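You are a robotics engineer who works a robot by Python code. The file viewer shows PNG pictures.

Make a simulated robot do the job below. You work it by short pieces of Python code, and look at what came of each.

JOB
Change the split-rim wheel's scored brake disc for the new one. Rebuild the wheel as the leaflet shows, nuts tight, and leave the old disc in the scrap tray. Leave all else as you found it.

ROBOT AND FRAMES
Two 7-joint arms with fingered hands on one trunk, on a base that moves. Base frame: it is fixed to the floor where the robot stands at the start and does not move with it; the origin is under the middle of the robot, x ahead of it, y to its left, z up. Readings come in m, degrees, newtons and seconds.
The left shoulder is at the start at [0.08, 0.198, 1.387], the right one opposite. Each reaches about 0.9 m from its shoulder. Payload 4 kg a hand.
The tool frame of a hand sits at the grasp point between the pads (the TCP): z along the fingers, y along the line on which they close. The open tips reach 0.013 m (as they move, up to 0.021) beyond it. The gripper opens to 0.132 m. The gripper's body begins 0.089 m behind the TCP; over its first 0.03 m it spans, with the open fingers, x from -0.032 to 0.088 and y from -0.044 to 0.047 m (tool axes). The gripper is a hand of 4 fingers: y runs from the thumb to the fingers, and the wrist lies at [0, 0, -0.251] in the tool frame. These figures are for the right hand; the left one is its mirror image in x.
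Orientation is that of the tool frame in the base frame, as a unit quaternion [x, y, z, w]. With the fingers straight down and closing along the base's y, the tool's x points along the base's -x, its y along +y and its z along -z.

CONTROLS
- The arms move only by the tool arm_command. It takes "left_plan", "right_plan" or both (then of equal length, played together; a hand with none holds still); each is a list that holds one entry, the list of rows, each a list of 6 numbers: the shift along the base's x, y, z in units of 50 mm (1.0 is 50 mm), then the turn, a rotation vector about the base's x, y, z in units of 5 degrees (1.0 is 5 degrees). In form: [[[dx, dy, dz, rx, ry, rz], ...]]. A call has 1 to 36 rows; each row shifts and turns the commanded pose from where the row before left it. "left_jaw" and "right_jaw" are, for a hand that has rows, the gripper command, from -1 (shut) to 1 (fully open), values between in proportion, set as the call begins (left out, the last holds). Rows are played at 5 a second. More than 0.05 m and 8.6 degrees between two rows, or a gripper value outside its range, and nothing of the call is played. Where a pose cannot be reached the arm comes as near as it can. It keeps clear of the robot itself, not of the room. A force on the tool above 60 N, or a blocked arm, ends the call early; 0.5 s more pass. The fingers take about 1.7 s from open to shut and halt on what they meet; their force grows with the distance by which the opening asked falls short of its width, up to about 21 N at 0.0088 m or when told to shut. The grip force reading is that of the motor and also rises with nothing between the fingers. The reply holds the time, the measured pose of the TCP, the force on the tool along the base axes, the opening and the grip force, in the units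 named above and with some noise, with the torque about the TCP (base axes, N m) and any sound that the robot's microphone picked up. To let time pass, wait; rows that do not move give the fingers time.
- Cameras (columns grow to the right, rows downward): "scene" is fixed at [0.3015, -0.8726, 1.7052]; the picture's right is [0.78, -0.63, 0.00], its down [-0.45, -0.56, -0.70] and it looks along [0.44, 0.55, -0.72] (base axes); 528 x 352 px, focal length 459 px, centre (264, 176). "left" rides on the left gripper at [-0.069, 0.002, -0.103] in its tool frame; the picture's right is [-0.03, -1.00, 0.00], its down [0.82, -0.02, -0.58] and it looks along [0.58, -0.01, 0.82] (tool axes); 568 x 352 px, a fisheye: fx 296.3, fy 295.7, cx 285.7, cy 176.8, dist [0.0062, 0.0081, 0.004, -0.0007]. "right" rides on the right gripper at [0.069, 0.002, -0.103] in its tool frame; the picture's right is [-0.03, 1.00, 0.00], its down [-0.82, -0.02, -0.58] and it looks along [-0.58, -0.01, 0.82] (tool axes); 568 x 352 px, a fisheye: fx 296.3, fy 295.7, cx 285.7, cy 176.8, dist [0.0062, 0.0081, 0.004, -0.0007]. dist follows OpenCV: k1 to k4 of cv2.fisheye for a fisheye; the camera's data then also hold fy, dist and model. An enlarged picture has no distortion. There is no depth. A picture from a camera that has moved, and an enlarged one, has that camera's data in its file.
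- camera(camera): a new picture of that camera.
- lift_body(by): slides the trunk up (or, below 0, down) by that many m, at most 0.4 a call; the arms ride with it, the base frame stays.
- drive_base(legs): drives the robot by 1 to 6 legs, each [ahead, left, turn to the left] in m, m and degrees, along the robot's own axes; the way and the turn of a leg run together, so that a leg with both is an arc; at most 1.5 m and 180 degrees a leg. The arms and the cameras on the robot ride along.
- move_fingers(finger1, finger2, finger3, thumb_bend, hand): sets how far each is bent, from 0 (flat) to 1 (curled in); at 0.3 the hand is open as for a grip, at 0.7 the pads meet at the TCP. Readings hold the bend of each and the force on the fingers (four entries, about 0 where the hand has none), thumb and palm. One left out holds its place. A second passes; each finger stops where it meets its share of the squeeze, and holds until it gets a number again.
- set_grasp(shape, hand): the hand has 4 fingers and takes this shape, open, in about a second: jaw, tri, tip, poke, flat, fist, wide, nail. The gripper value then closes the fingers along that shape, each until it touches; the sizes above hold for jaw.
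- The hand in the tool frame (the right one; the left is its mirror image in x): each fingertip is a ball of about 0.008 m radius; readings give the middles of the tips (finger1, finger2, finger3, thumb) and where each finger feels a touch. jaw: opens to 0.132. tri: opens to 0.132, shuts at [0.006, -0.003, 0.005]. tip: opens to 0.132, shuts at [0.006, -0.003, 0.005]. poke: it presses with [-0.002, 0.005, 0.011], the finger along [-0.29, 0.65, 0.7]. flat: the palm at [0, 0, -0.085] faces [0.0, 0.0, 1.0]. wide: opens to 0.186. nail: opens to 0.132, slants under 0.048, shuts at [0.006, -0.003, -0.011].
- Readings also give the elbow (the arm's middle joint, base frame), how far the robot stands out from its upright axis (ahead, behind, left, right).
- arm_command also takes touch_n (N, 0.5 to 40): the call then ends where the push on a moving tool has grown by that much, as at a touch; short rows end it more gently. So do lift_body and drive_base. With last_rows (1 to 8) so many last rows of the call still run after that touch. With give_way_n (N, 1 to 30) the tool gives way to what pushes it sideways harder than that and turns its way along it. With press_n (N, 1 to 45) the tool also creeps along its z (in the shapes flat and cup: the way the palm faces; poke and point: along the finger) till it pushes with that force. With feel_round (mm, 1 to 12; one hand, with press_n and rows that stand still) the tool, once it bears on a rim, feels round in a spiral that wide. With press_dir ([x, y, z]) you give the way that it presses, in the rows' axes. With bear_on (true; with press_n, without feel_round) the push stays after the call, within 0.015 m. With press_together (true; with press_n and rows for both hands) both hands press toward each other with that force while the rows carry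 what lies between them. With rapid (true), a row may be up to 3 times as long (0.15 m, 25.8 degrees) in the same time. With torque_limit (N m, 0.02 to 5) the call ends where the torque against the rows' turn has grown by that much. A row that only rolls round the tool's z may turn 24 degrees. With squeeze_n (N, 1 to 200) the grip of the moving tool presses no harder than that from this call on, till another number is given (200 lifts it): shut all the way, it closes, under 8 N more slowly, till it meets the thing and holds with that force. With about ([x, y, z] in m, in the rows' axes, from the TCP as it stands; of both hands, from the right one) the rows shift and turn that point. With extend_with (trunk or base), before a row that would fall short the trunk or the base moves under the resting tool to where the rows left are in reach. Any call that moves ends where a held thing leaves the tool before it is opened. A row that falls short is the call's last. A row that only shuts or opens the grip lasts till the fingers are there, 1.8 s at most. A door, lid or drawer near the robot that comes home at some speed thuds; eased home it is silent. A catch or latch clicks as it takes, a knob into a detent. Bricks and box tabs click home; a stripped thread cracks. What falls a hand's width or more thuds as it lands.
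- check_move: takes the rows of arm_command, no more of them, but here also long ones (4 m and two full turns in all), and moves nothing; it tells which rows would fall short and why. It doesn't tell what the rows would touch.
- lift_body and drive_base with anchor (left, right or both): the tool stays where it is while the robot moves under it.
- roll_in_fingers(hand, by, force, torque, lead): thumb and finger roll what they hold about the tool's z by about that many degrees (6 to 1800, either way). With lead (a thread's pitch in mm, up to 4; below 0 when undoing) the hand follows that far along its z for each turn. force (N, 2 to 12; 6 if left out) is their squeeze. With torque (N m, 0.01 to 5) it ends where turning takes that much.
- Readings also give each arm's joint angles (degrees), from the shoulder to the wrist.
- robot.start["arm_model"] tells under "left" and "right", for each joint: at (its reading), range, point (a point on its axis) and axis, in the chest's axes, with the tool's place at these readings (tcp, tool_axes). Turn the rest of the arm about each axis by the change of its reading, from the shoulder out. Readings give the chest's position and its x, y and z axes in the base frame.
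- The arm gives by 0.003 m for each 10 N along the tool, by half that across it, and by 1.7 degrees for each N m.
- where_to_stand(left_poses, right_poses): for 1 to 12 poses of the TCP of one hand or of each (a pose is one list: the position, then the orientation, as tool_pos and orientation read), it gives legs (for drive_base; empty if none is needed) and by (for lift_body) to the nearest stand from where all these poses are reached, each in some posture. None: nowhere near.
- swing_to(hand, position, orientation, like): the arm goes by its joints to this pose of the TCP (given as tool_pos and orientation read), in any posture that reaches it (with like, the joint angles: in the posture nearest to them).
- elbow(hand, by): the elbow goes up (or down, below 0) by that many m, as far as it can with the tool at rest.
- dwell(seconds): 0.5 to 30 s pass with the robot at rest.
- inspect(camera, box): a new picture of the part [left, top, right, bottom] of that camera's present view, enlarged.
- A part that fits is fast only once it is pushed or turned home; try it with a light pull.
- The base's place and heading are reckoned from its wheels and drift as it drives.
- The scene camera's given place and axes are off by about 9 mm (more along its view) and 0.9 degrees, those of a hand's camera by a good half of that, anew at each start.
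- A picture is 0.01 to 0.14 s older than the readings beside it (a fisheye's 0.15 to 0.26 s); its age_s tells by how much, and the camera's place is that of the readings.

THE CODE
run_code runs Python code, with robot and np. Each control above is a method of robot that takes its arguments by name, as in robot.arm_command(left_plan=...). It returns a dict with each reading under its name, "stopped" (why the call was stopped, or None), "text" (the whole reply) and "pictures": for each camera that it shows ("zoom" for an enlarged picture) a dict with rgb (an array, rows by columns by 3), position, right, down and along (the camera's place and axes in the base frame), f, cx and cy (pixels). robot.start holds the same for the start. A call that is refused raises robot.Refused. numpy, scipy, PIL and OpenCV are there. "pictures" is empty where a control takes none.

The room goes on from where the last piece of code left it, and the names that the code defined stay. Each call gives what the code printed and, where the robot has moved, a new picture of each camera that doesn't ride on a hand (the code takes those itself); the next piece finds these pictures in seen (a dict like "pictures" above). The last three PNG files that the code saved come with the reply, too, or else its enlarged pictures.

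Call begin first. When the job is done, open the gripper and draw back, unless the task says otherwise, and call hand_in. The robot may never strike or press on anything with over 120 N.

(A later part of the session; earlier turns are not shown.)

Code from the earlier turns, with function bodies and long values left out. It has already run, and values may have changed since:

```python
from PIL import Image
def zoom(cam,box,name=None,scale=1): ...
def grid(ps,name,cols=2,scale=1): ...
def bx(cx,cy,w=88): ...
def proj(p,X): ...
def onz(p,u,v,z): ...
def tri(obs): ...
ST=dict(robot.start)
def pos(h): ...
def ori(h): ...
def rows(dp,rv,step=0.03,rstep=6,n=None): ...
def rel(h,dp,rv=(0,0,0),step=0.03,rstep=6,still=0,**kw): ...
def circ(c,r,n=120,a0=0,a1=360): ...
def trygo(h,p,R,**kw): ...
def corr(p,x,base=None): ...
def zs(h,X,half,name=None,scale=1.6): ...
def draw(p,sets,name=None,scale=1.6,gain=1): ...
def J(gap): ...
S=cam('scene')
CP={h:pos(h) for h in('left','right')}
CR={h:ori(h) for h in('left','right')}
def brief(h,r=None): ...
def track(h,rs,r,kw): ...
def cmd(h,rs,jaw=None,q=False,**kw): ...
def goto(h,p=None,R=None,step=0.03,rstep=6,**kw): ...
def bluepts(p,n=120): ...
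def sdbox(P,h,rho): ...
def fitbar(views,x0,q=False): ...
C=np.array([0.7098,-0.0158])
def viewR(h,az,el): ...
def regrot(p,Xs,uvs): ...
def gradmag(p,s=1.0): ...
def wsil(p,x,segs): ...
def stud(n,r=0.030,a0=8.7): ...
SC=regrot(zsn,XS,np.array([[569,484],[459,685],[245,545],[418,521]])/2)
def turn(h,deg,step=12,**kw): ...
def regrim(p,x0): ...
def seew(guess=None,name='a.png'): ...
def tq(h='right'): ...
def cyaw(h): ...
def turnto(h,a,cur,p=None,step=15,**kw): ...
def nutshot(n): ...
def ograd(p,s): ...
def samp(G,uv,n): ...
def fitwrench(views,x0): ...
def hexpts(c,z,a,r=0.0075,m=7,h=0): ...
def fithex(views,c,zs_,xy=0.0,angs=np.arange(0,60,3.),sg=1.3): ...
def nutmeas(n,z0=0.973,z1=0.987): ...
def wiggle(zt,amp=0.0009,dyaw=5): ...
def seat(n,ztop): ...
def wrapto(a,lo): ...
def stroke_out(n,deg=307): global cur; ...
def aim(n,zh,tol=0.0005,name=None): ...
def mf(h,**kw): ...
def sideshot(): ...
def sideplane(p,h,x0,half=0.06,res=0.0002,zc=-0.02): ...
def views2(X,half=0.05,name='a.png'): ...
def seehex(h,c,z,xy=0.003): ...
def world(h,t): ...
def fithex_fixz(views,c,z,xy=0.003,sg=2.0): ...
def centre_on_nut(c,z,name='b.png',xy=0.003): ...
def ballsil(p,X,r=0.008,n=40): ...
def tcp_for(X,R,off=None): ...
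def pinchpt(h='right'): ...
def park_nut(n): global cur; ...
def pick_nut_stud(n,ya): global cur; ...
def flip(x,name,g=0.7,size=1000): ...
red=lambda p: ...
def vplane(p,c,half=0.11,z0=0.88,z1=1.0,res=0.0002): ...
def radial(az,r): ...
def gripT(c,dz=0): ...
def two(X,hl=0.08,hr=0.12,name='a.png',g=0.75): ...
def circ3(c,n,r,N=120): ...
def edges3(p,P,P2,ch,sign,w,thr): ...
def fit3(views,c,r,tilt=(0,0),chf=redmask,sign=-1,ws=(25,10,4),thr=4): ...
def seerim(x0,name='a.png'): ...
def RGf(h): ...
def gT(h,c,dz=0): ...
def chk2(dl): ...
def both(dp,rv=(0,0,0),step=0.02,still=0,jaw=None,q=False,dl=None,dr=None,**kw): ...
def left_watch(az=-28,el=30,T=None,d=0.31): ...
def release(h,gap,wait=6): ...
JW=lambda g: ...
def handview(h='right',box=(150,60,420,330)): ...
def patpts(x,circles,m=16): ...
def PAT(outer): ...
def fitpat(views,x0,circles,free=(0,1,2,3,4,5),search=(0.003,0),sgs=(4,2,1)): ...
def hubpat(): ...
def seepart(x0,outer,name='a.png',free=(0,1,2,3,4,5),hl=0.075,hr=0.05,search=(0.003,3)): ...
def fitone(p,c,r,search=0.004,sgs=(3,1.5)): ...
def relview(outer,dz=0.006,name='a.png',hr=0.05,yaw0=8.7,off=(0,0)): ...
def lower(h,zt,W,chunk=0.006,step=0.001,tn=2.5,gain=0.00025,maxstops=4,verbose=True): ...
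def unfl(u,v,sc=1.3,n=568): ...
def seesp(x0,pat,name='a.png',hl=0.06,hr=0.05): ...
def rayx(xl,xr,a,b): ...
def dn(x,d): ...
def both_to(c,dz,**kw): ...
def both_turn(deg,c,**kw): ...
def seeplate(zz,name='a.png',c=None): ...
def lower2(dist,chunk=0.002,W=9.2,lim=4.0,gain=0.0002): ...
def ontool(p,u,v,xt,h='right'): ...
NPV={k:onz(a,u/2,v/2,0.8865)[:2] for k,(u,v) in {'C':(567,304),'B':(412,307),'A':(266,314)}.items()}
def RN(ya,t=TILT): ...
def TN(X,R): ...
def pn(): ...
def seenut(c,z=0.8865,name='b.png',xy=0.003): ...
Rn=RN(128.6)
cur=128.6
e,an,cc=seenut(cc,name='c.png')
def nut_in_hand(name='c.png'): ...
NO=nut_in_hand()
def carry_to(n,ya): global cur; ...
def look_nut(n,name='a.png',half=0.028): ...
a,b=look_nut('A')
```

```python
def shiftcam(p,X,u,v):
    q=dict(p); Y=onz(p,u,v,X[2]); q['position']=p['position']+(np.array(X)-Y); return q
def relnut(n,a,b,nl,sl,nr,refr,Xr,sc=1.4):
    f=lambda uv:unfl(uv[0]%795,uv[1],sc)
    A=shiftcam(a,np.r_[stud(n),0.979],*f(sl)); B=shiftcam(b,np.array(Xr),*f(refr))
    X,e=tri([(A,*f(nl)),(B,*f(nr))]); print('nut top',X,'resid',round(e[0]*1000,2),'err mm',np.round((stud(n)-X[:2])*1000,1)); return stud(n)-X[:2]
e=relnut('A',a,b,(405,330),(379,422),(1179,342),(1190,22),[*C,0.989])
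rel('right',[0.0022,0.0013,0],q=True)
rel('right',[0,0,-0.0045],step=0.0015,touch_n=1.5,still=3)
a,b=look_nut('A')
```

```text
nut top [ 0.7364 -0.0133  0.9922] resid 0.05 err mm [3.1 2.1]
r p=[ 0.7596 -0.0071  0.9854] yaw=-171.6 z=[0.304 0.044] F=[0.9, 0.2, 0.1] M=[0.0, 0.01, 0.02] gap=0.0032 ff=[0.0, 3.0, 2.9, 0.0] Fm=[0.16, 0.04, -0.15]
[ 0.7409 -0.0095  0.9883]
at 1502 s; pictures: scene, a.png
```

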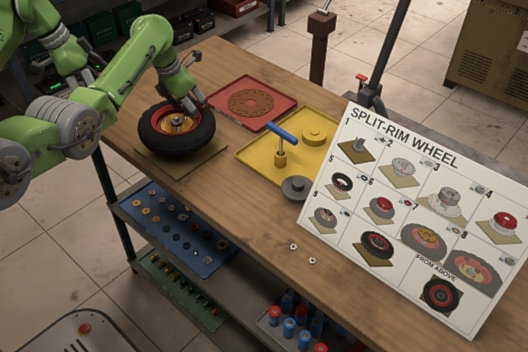

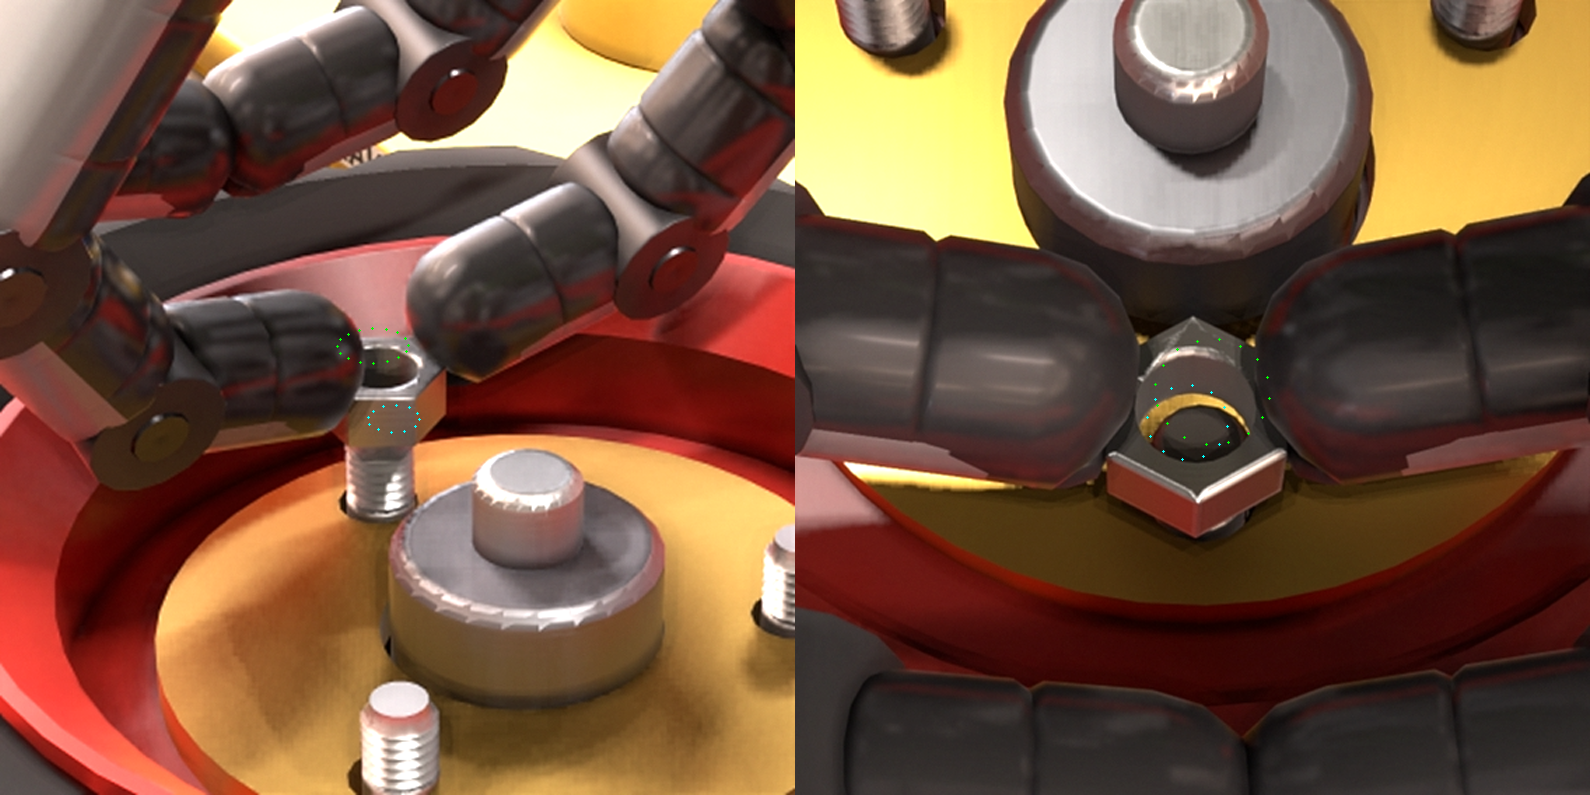

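```python
rel('right',[0.0004,0.0003,0],q=True)
r=rel('right',[0,0,-0.007],step=0.001,touch_n=1.5,still=3)
a,b=look_nut('A')
```

```text
r p=[ 0.7605 -0.0079  0.9835] yaw=-171.6 z=[0.304 0.044] F=[-0.7, -0.6, 0.6] M=[0.02, -0.01, -0.01] gap=0.0032 ff=[0.0, 3.2, 3.1, 0.0] | stopped in row 4 (right hand): the force on the tool changed by as much as was asked
[ 0.7418 -0.0103  0.9864]
at 1503 s; pictures: scene, a.png
```

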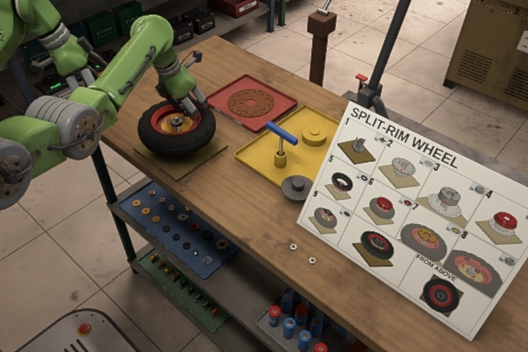

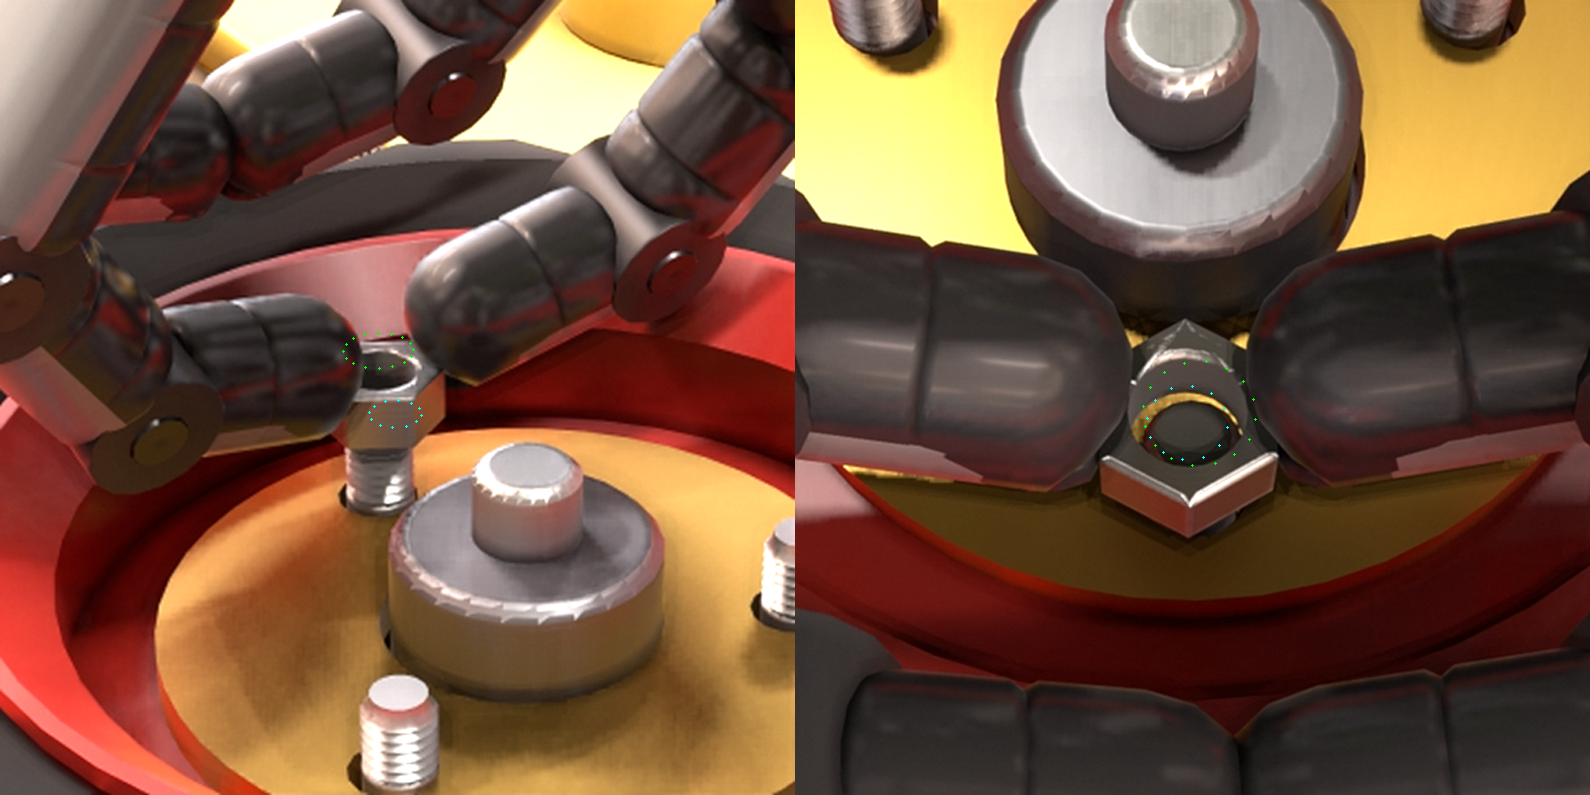

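```python
print(ST['right_touch'])
def creep(nmax,lim=1.5,step=0.001):
    for i in range(nmax):
        rel('right',[0,0,-step],still=3,q=True); F=ST['right_mean force']
        print(round(CP['right'][2],4),pos('right')[2],F,ST['right_finger forces'],ST['right_touch'])
        if np.linalg.norm(F)>lim: return False
    return True
creep(5)
a,b=look_nut('A')
```

```text
[None, [-0.0201, 0.006, -0.0044], [-0.0195, -0.0072, -0.0054], None]
0.9826 0.983 [-0.57, 0.57, 1.12] [0.0, 3.0, 3.6, 0.0, 0.0, 0.0] [None, [-0.0187, 0.0062, -0.0053], [-0.0197, -0.0069, -0.0044], None]
0.9817 0.9826 [-0.08, 0.37, 0.68] [0.0, 2.8, 2.9, 0.0, 0.0, 0.0] [None, [-0.0181, 0.0067, -0.0049], [-0.0183, -0.0064, -0.0037], None]
0.9809 0.9822 [-1.59, 0.37, 0.34] [0.1, 2.9, 3.4, 0.0, 0.0, 0.0] [None, [-0.0183, 0.0055, -0.0052], [-0.019, -0.0069, -0.0038], None]
[ 0.742  -0.0101  0.9851]
at 1506 s; pictures: scene, a.png
```

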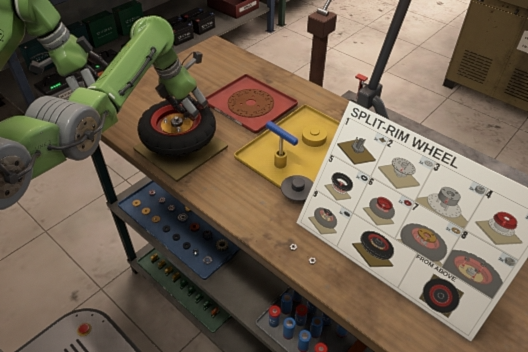

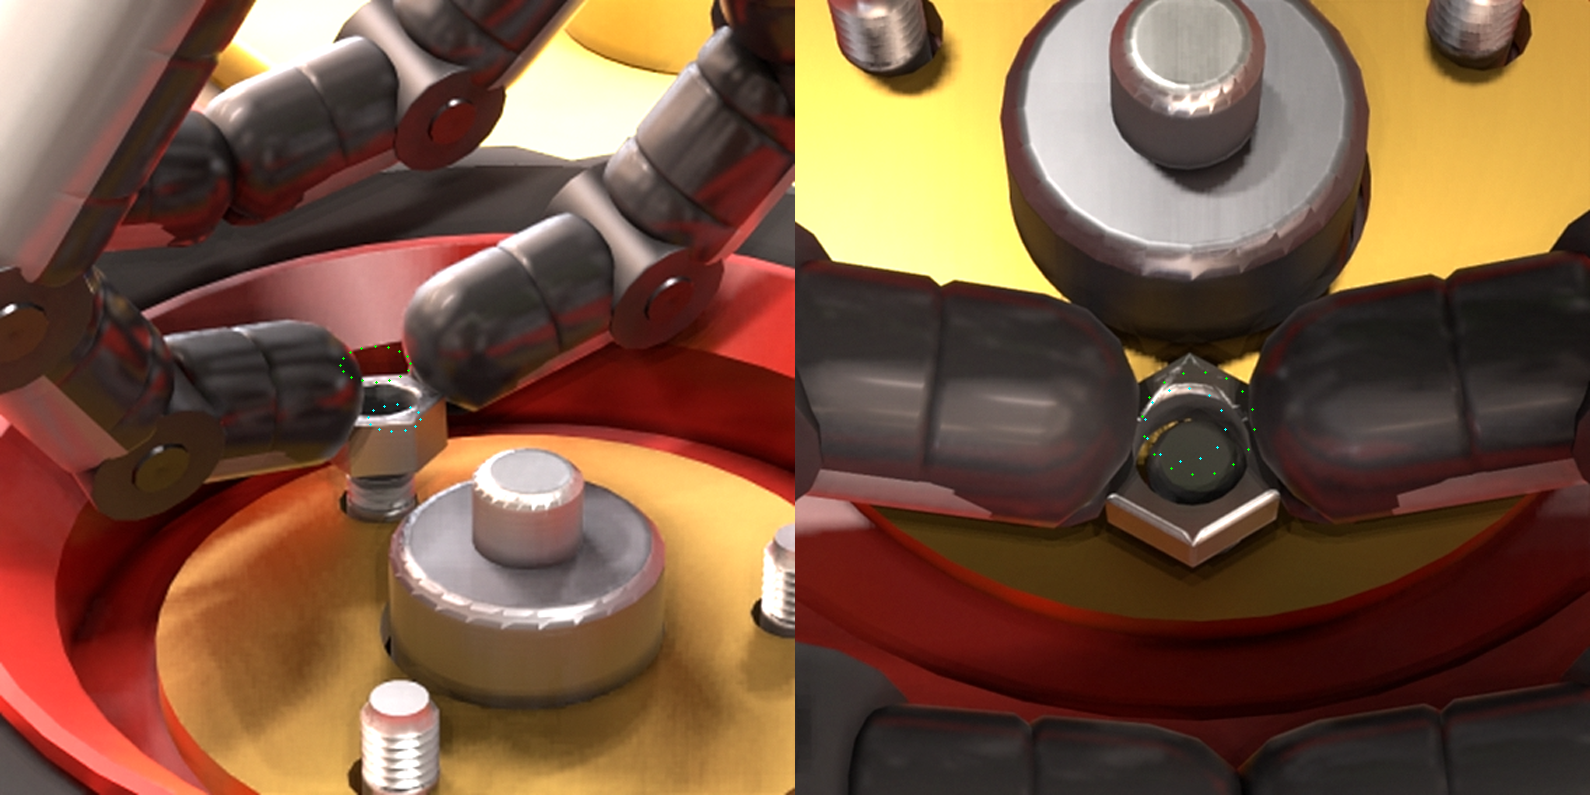

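```python
rel('right',[-0.0005,0.0001,0],q=True)
creep(3)
a,b=look_nut('A','b.png')
cmd('right',[[0]*6]*6,jaw=J(0.018))
print(ST['right_fingertips'])
a,b=look_nut('A')
```

```text
0.9799 0.9796 [-1.15, 0.97, -0.27] [0.0, 2.3, 3.5, 0.0, 0.0, 0.1] [None, [-0.0203, 0.0056, -0.0038], [-0.0208, -0.0069, -0.0041], None]
[ 0.7411 -0.0098  0.9825]
r p=[ 0.7586 -0.0083  0.9793] yaw=-171.8 z=[0.304 0.044] F=[0.7, -0.8, 0.0] M=[-0.02, 0.01, -0.03] gap=0.0177 ff=[0.0, 0.0, 0.0, 0.0] Fm=[-0.22, 0.1, 0.02]
[[0.0177, 0.0172, -0.0103], [-0.0182, 0.0177, -0.0103], [-0.0181, -0.0171, -0.011], [0.0183, -0.0163, -0.01]]
[ 0.7399 -0.0107  0.9822]
at 1510 s; pictures: scene, b.png, a.png
```

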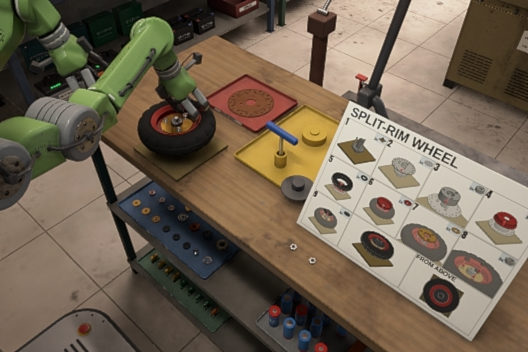

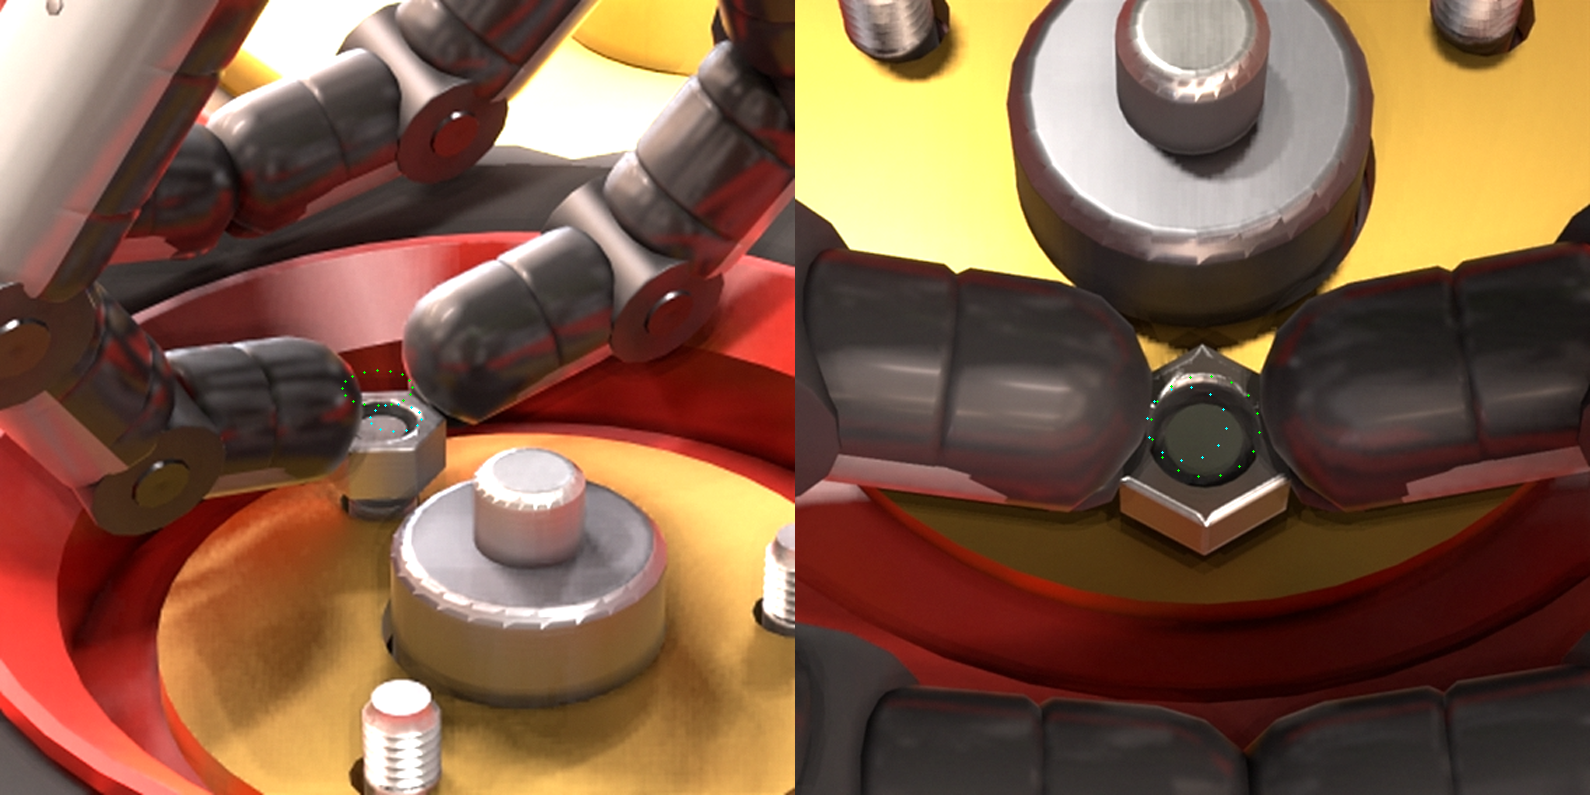

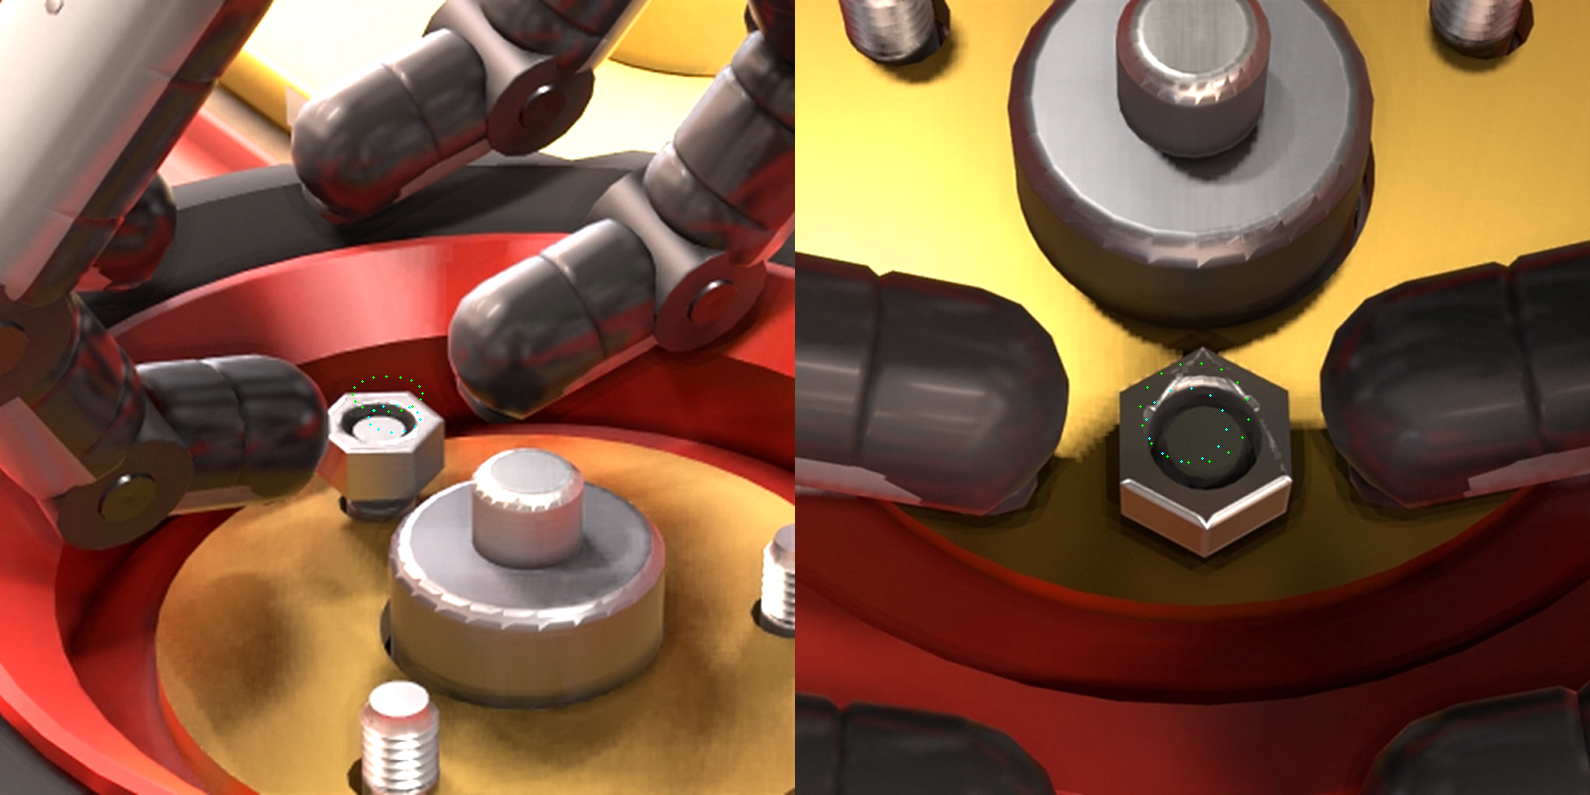

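```python
def goto_nut(k):
    global cur
    rel('right',[0,0,1.03-CP['right'][2]],step=0.008,q=True)
    goto('right',[0.71,-0.25,1.03],step=0.025,q=True,jaw=J(0.024),squeeze_n=200)
    cmd('right',rows([0,0,0],[0,0,128.6-cur],rstep=8),q=True); cur=128.6
    Rn=RN(128.6)
    assert trygo('right',TN([*NPV[k],0.97],Rn),Rn,step=0.02,q=True)
    goto('right',TN([*NPV[k],0.905],Rn),Rn,step=0.012,still=3,q=True)
    e,an,cc=seenut(NPV[k],name='c.png',xy=0.005)
    ya=wrapto(an,98.6); Rn=RN(ya); cur=ya
    goto('right',TN([*cc,0.893],Rn),Rn,step=0.004,still=3,q=True)
    e,an,cc=seenut(cc,name='c.png')
    rel('right',[*(e*0.7),0],q=True)
    r=rel('right',[0,0,0.8855-CP['right'][2]],step=0.0015,touch_n=2,q=True,still=2)
    return seenut(cc)
e,an,cc=goto_nut('B')
```

```text
nut [ 0.7321 -0.4448] 7.8 err [ 1.7 -0.8] ball z 0.9062
nut [ 0.732  -0.4467] 7.6 err [ 1.  -3.1] ball z 0.8938
nut [ 0.7302 -0.4452] 7.6 err [-4.   0.6] ball z 0.8869
at 1525 s; pictures: scene, c.png, b.png
```

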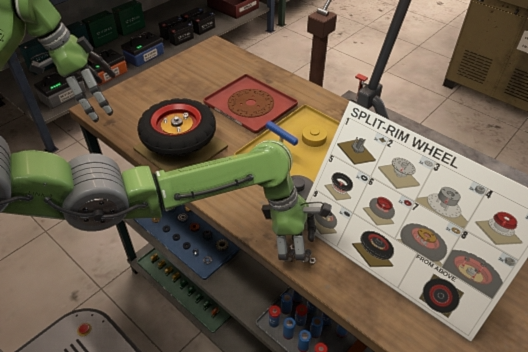

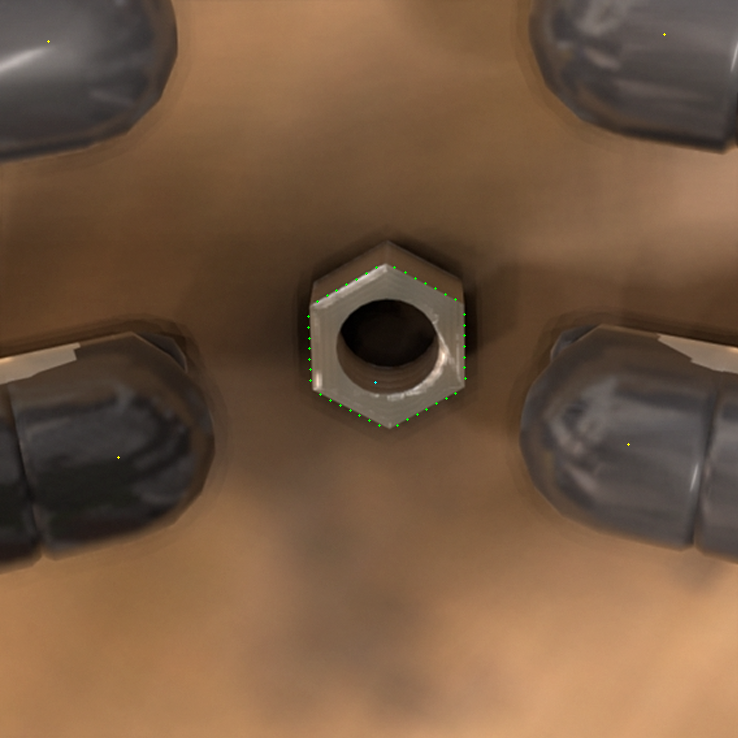

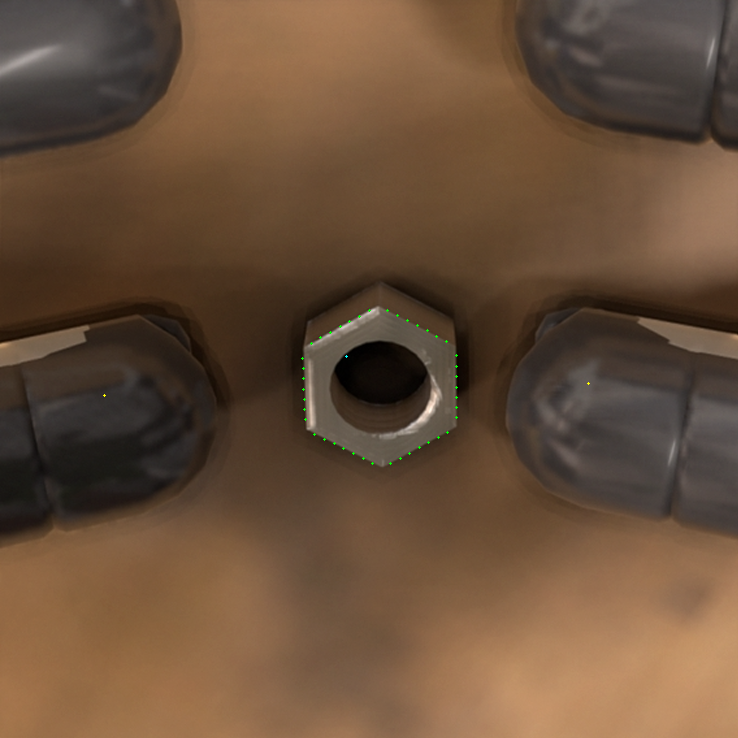

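```python
def grab_nut(dy=0,dx=0):
    v=CR['right'].apply([0,1,0])*dy; u=CR['right'].apply([1,0,0]); u[2]=0; u/=np.linalg.norm(u); v=v+u*dx
    if dy or dx: rel('right',[v[0],v[1],0],q=True,still=1)
    cmd('right',[[0]*6]*8,press_n=3,press_dir=[0,0,-1])
    c=zs('right',pn(),0.03)
    cmd('right',[[0]*6]*8,jaw=-1,squeeze_n=5,press_n=3,press_dir=[0,0,-1]); print(ST['right_fingertips'])
    a=zs('right',pn(),0.03)
    rel('right',[0,0,0.016],step=0.008,still=2); print(ST['right_fingertips'])
    b=zs('right',pn(),0.03)
    grid([c,a,b],'b.png',cols=3)
    return min(ST['right_finger forces'][1:3])>1.5
print(grab_nut(0.0015))
NO=nut_in_hand()
```

```text
r p=[ 0.7445 -0.4607  0.8846] yaw=127.7 z=[ 0.188 -0.244] F=[-0.2, -0.3, 2.6] M=[0.09, 0.04, 0.03] gap=0.0235 ff=[0.0, 1.9, 1.7, 0.1] Fm=[-0.2, -0.24, 2.71]
r p=[ 0.7429 -0.4611  0.8833] yaw=127.7 z=[ 0.188 -0.244] F=[0.5, -0.2, 2.2] M=[0.07, 0.03, 0.01] gap=0.0033 ff=[0.0, 4.7, 5.3, 0.1] Fm=[0.18, -0.25, 2.49]
[[0.0176, 0.0039, -0.0105], [-0.0176, 0.0124, -0.0108], [-0.0183, -0.0109, -0.0121], [0.0181, -0.0075, -0.0112]]
r p=[ 0.7434 -0.4623  0.8974] yaw=127.7 z=[ 0.189 -0.247] F=[0.0, -1.7, -1.2] M=[0.04, 0.01, 0.02] gap=0.0031 ff=[0.1, 3.3, 3.3, 0.0] Fm=[-0.3, -0.22, 0.07]
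[[0.0176, 0.0039, -0.0105], [-0.0176, 0.0124, -0.0108], [-0.0178, -0.0117, -0.0104], [0.0181, -0.0075, -0.0112]]
True
nut in tool [-17.2  -0.1  -8.8] ang 7.8
at 1532 s; pictures: scene, b.png, c.png
```

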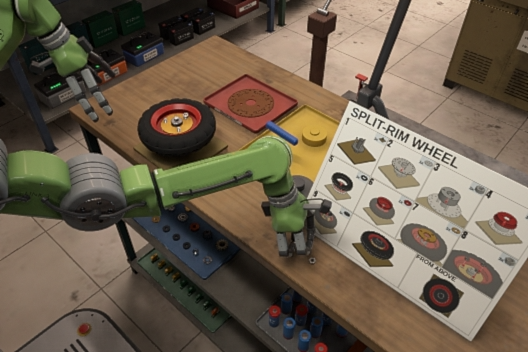

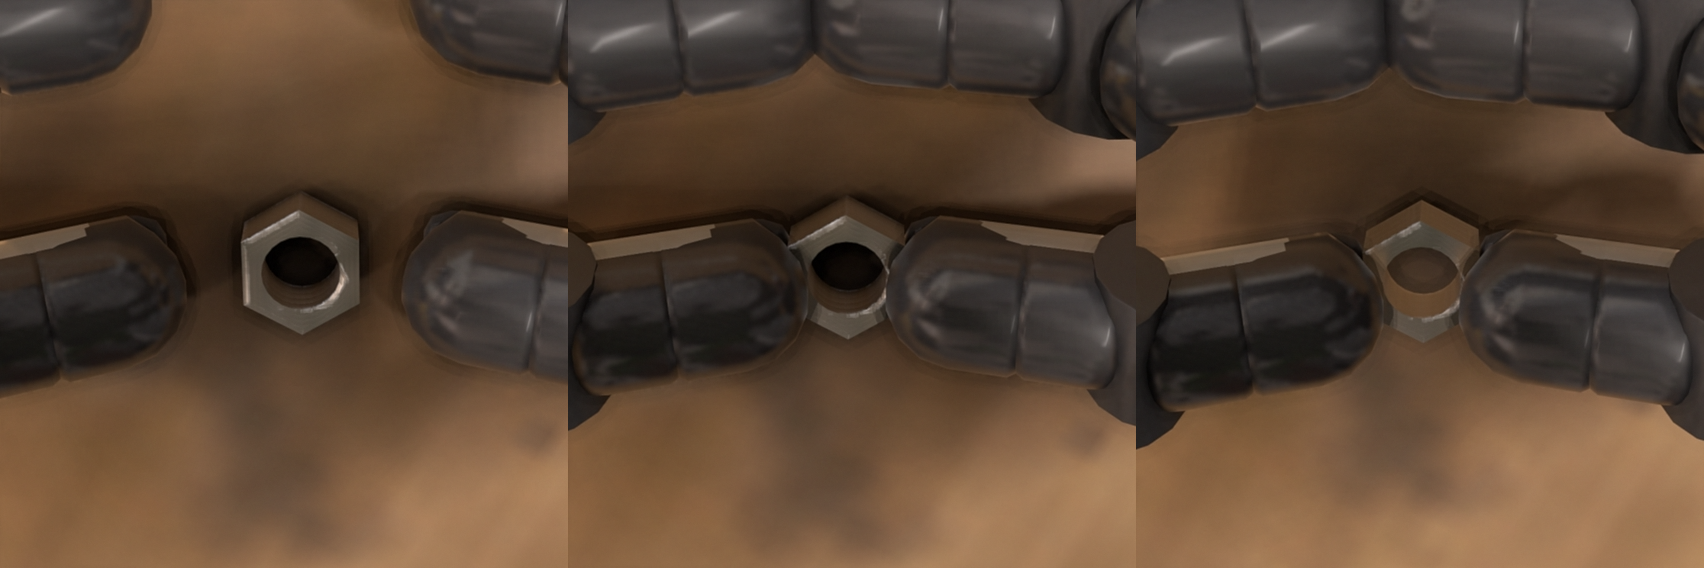

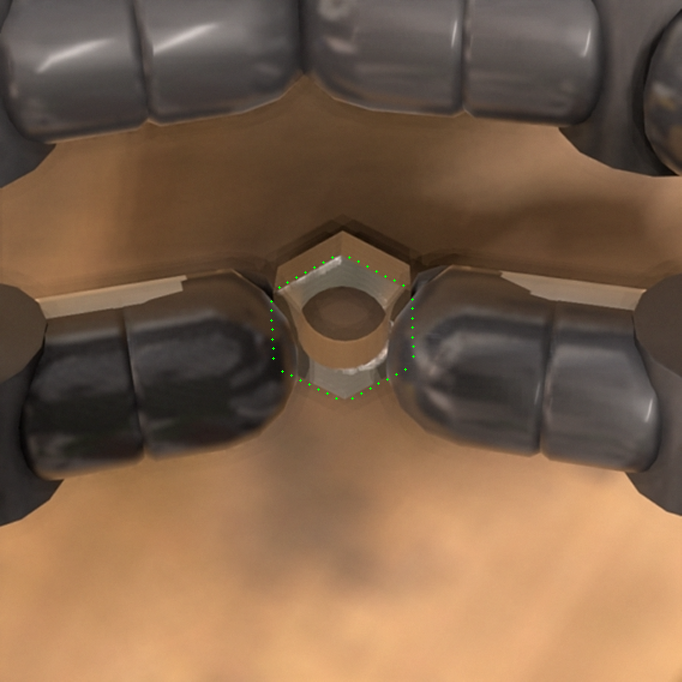

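```python
carry_to('B',68.7)
a,b=look_nut('B')
```

```text
r p=[ 0.6926 -0.0615  0.9912] yaw=69.1 z=[-0.113 -0.289] F=[0.0, -0.6, 0.3] M=[0.01, 0.01, 0.03] gap=0.0033 ff=[0.1, 3.2, 3.2, 0.1] Fm=[0.4, -0.02, -0.09]
[ 0.6995 -0.0438  0.9942]
at 1545 s; pictures: scene, a.png
```

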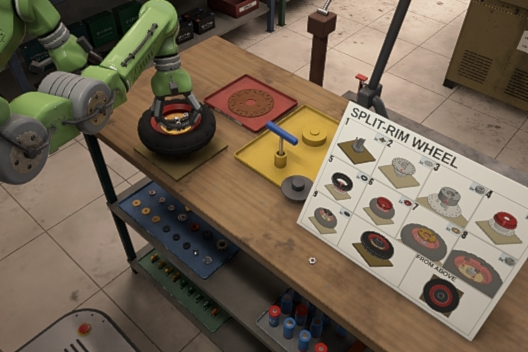

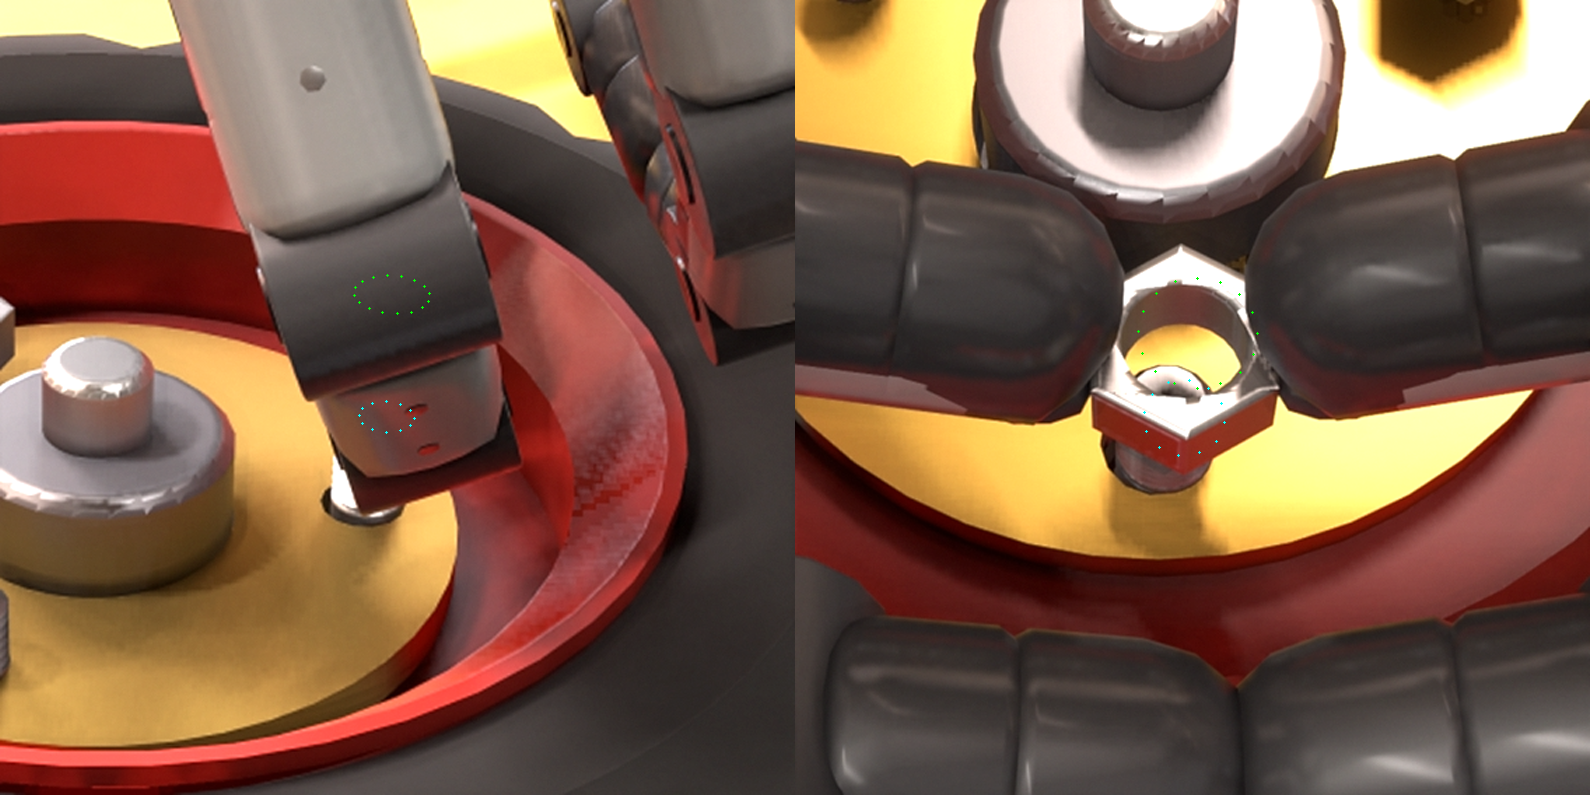

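```python
f=lambda u,v:unfl(u%795,v,1.4)
print('stud',onz(b,*f(1165,398),0.979),'nut',onz(b,*f(1183,340),pos('right')[2]+0.0018), 'axle front',onz(b,*f(1160,200),0.979),C)
v=CR['right'].apply([0,1,0])*0.0014
rel('right',[v[0],v[1],0],q=True)
rel('right',[0,0,-0.0045],step=0.0015,still=3)
a,b=look_nut('B')
zoom('scene',bx(*proj(corr(S,SC),[*stud('B'),0.985])[0],44),'c.png',2)
```

```text
stud [ 0.6982 -0.0418  0.979 ] nut [ 0.6986 -0.0434  0.993 ] axle front [ 0.704  -0.0265  0.979 ] [ 0.7098 -0.0158]
r p=[ 0.6896 -0.0616  0.987 ] yaw=69.1 z=[-0.113 -0.289] F=[0.3, 0.1, -0.2] M=[-0.03, 0.0, 0.02] gap=0.0033 ff=[0.1, 3.3, 3.3, 0.0] Fm=[-0.26, -0.3, -0.22]
[ 0.6965 -0.0439  0.99  ]
at 1547 s; pictures: scene, a.png, c.png
```

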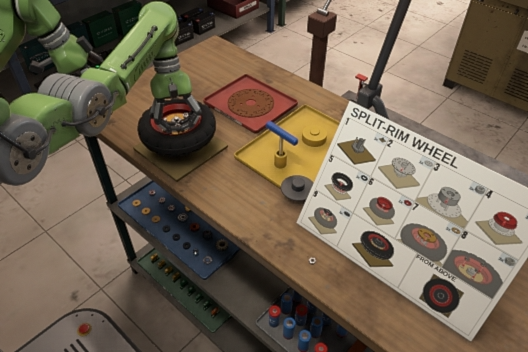

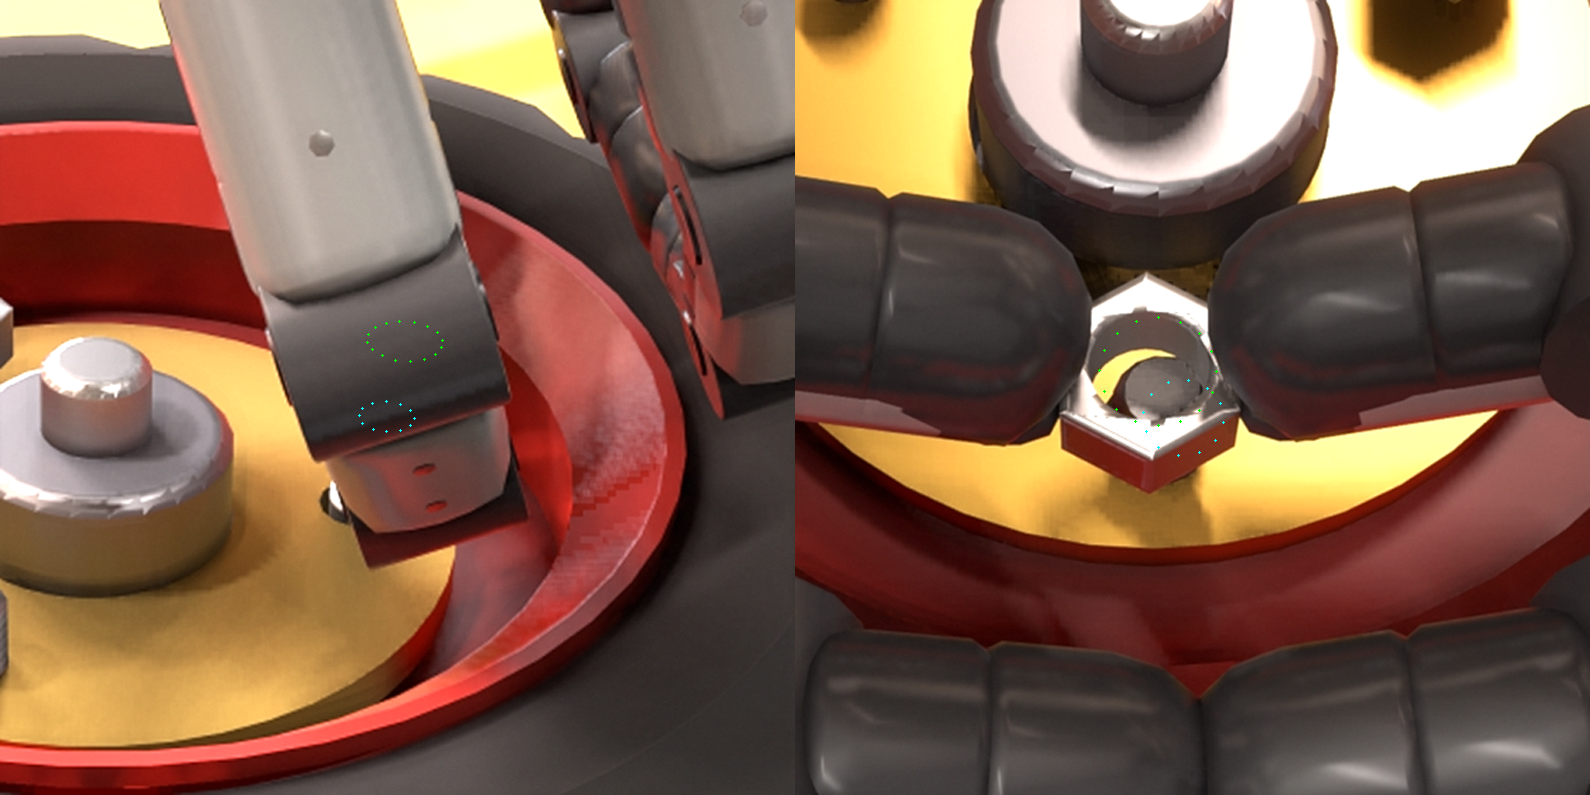

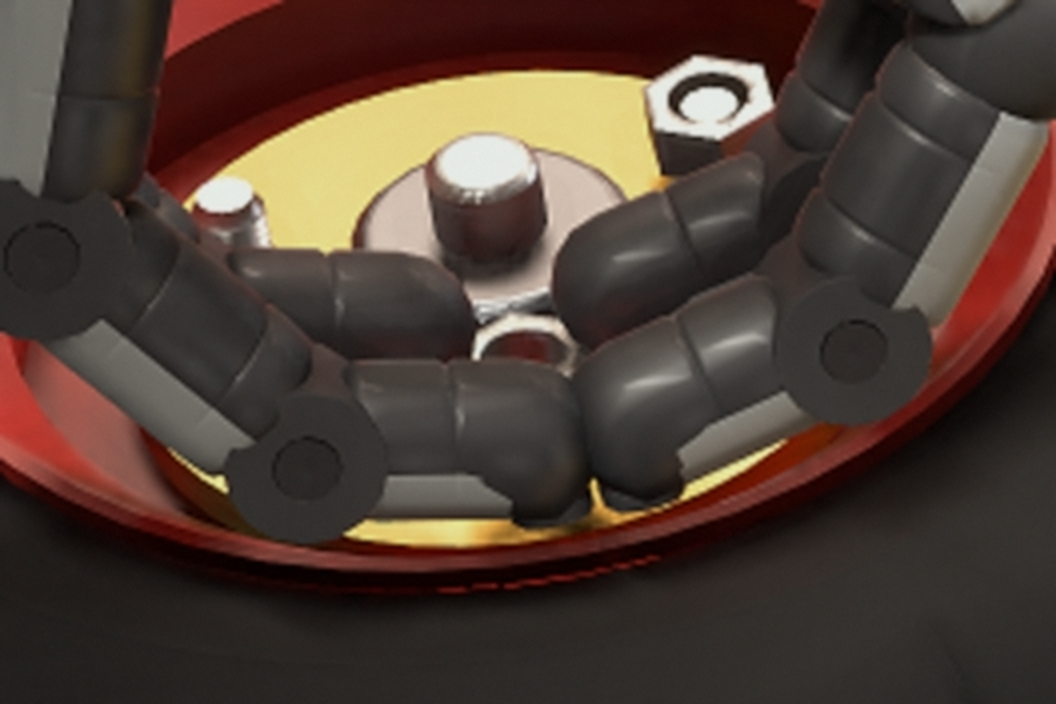

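```python
def nudge(dx,dy,dz=0,**kw):
    v=CR['right'].apply([0,1,0])*dy; u=CR['right'].apply([1,0,0]); u[2]=0; u/=np.linalg.norm(u); v=v+u*dx
    return rel('right',[v[0],v[1],dz],still=3,**kw)
def look_r(n,name='a.png'):
    b=zs('right',[*stud(n),0.982],0.02); Image.fromarray(draw(b,[],scale=1.4,gain=1.2)['rgb'][::-1,::-1]).save(name); return b
nudge(-0.0015,-0.001); nudge(0,0,-0.002); print(CP['right'])
a,b=look_nut('B')
```

```text
r p=[ 0.6912 -0.0609  0.9862] yaw=69.1 z=[-0.113 -0.289] F=[-0.2, 0.0, -0.3] M=[0.0, 0.0, 0.03] gap=0.0033 ff=[0.0, 3.1, 3.2, 0.1] Fm=[-0.03, -0.42, -0.11]
r p=[ 0.6916 -0.0602  0.9851] yaw=69.1 z=[-0.113 -0.289] F=[0.4, -0.2, -0.3] M=[0.0, 0.01, 0.01] gap=0.0033 ff=[0.0, 3.2, 3.1, 0.0] Fm=[0.2, 0.3, -0.29]
[ 0.6919 -0.0601  0.9845]
[ 0.6985 -0.0425  0.9881]
at 1549 s; pictures: scene, a.png
```

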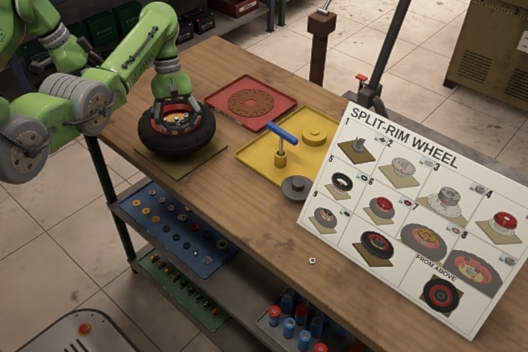

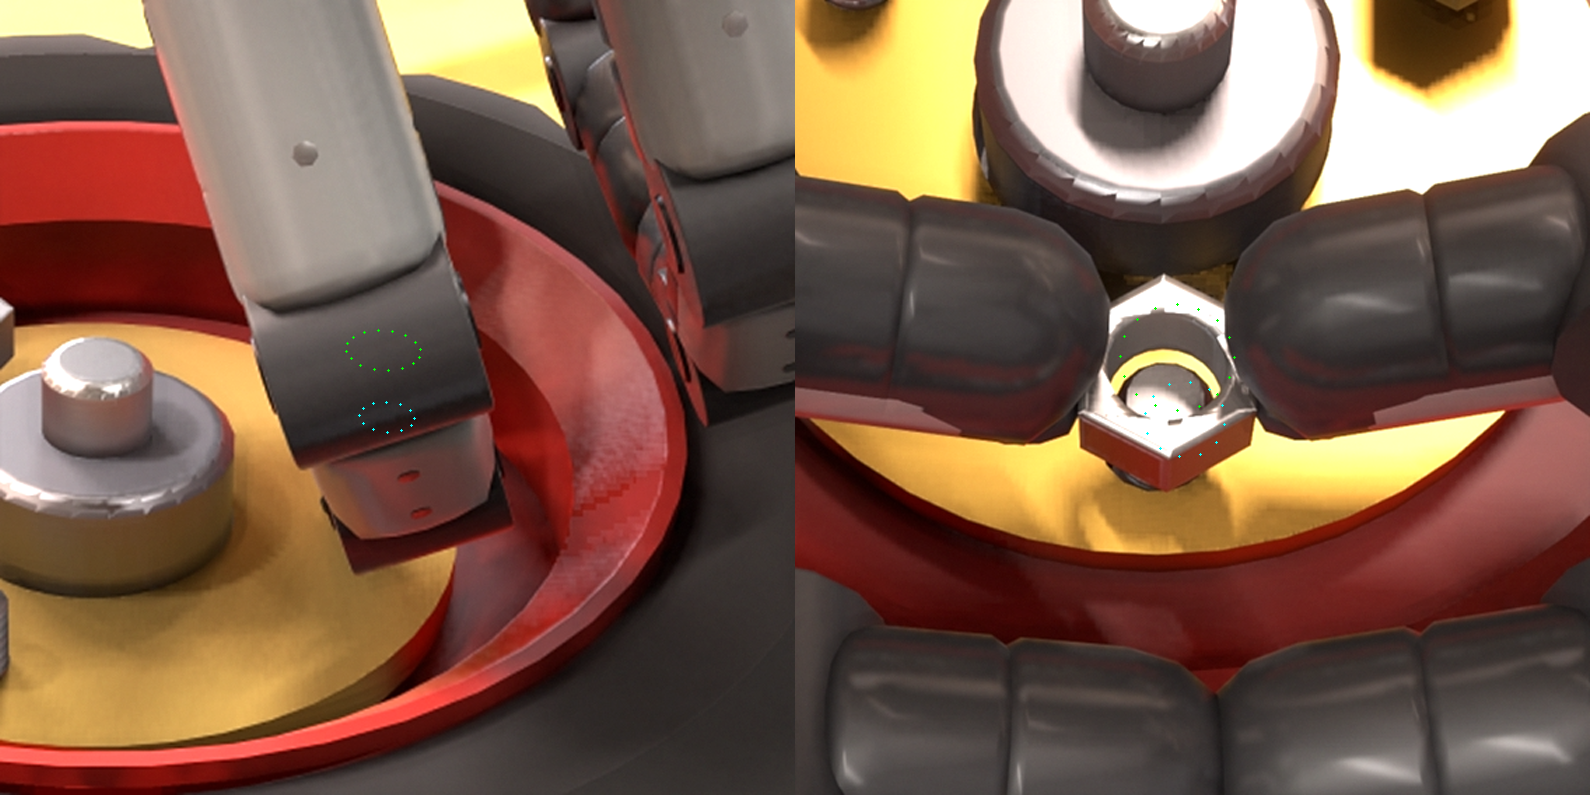

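```python
def creep(zt,lim=1.8,step=0.001):
    while CP['right'][2]>zt+0.0003:
        rel('right',[0,0,-step],still=3,q=True); F=np.array(ST['right_mean force'])
        print(round(CP['right'][2],4),pos('right')[2],F,ST['right_finger forces'])
        if F[2]>lim: return False
        if np.linalg.norm(F[:2])>0.9: rel('right',[*np.clip(F[:2]*0.0003,-0.0006,0.0006),0],q=True)
    return True
print(creep(0.9795))
a,b=look_nut('B')
```

```text
0.9834 0.9828 [0.39 0.04 0.09] [0.0, 3.2, 3.1, 0.0, 0.1, 0.0]
0.9825 0.9826 [-0.05 -0.26  0.1 ] [0.0, 3.2, 3.1, 0.0, 0.1, 0.0]
0.9813 0.9804 [0.17 0.15 0.02] [0.1, 3.4, 3.2, 0.1, 0.0, 0.1]
0.9805 0.9817 [ 0.74 -0.09  0.22] [0.0, 3.0, 4.2, 0.1, 0.1, 0.1]
0.9795 0.9793 [-0.13 -0.28 -0.24] [0.1, 3.2, 3.2, 0.0, 0.0, 0.0]
True
[ 0.6984 -0.043   0.9823]
at 1554 s; pictures: scene, a.png
```

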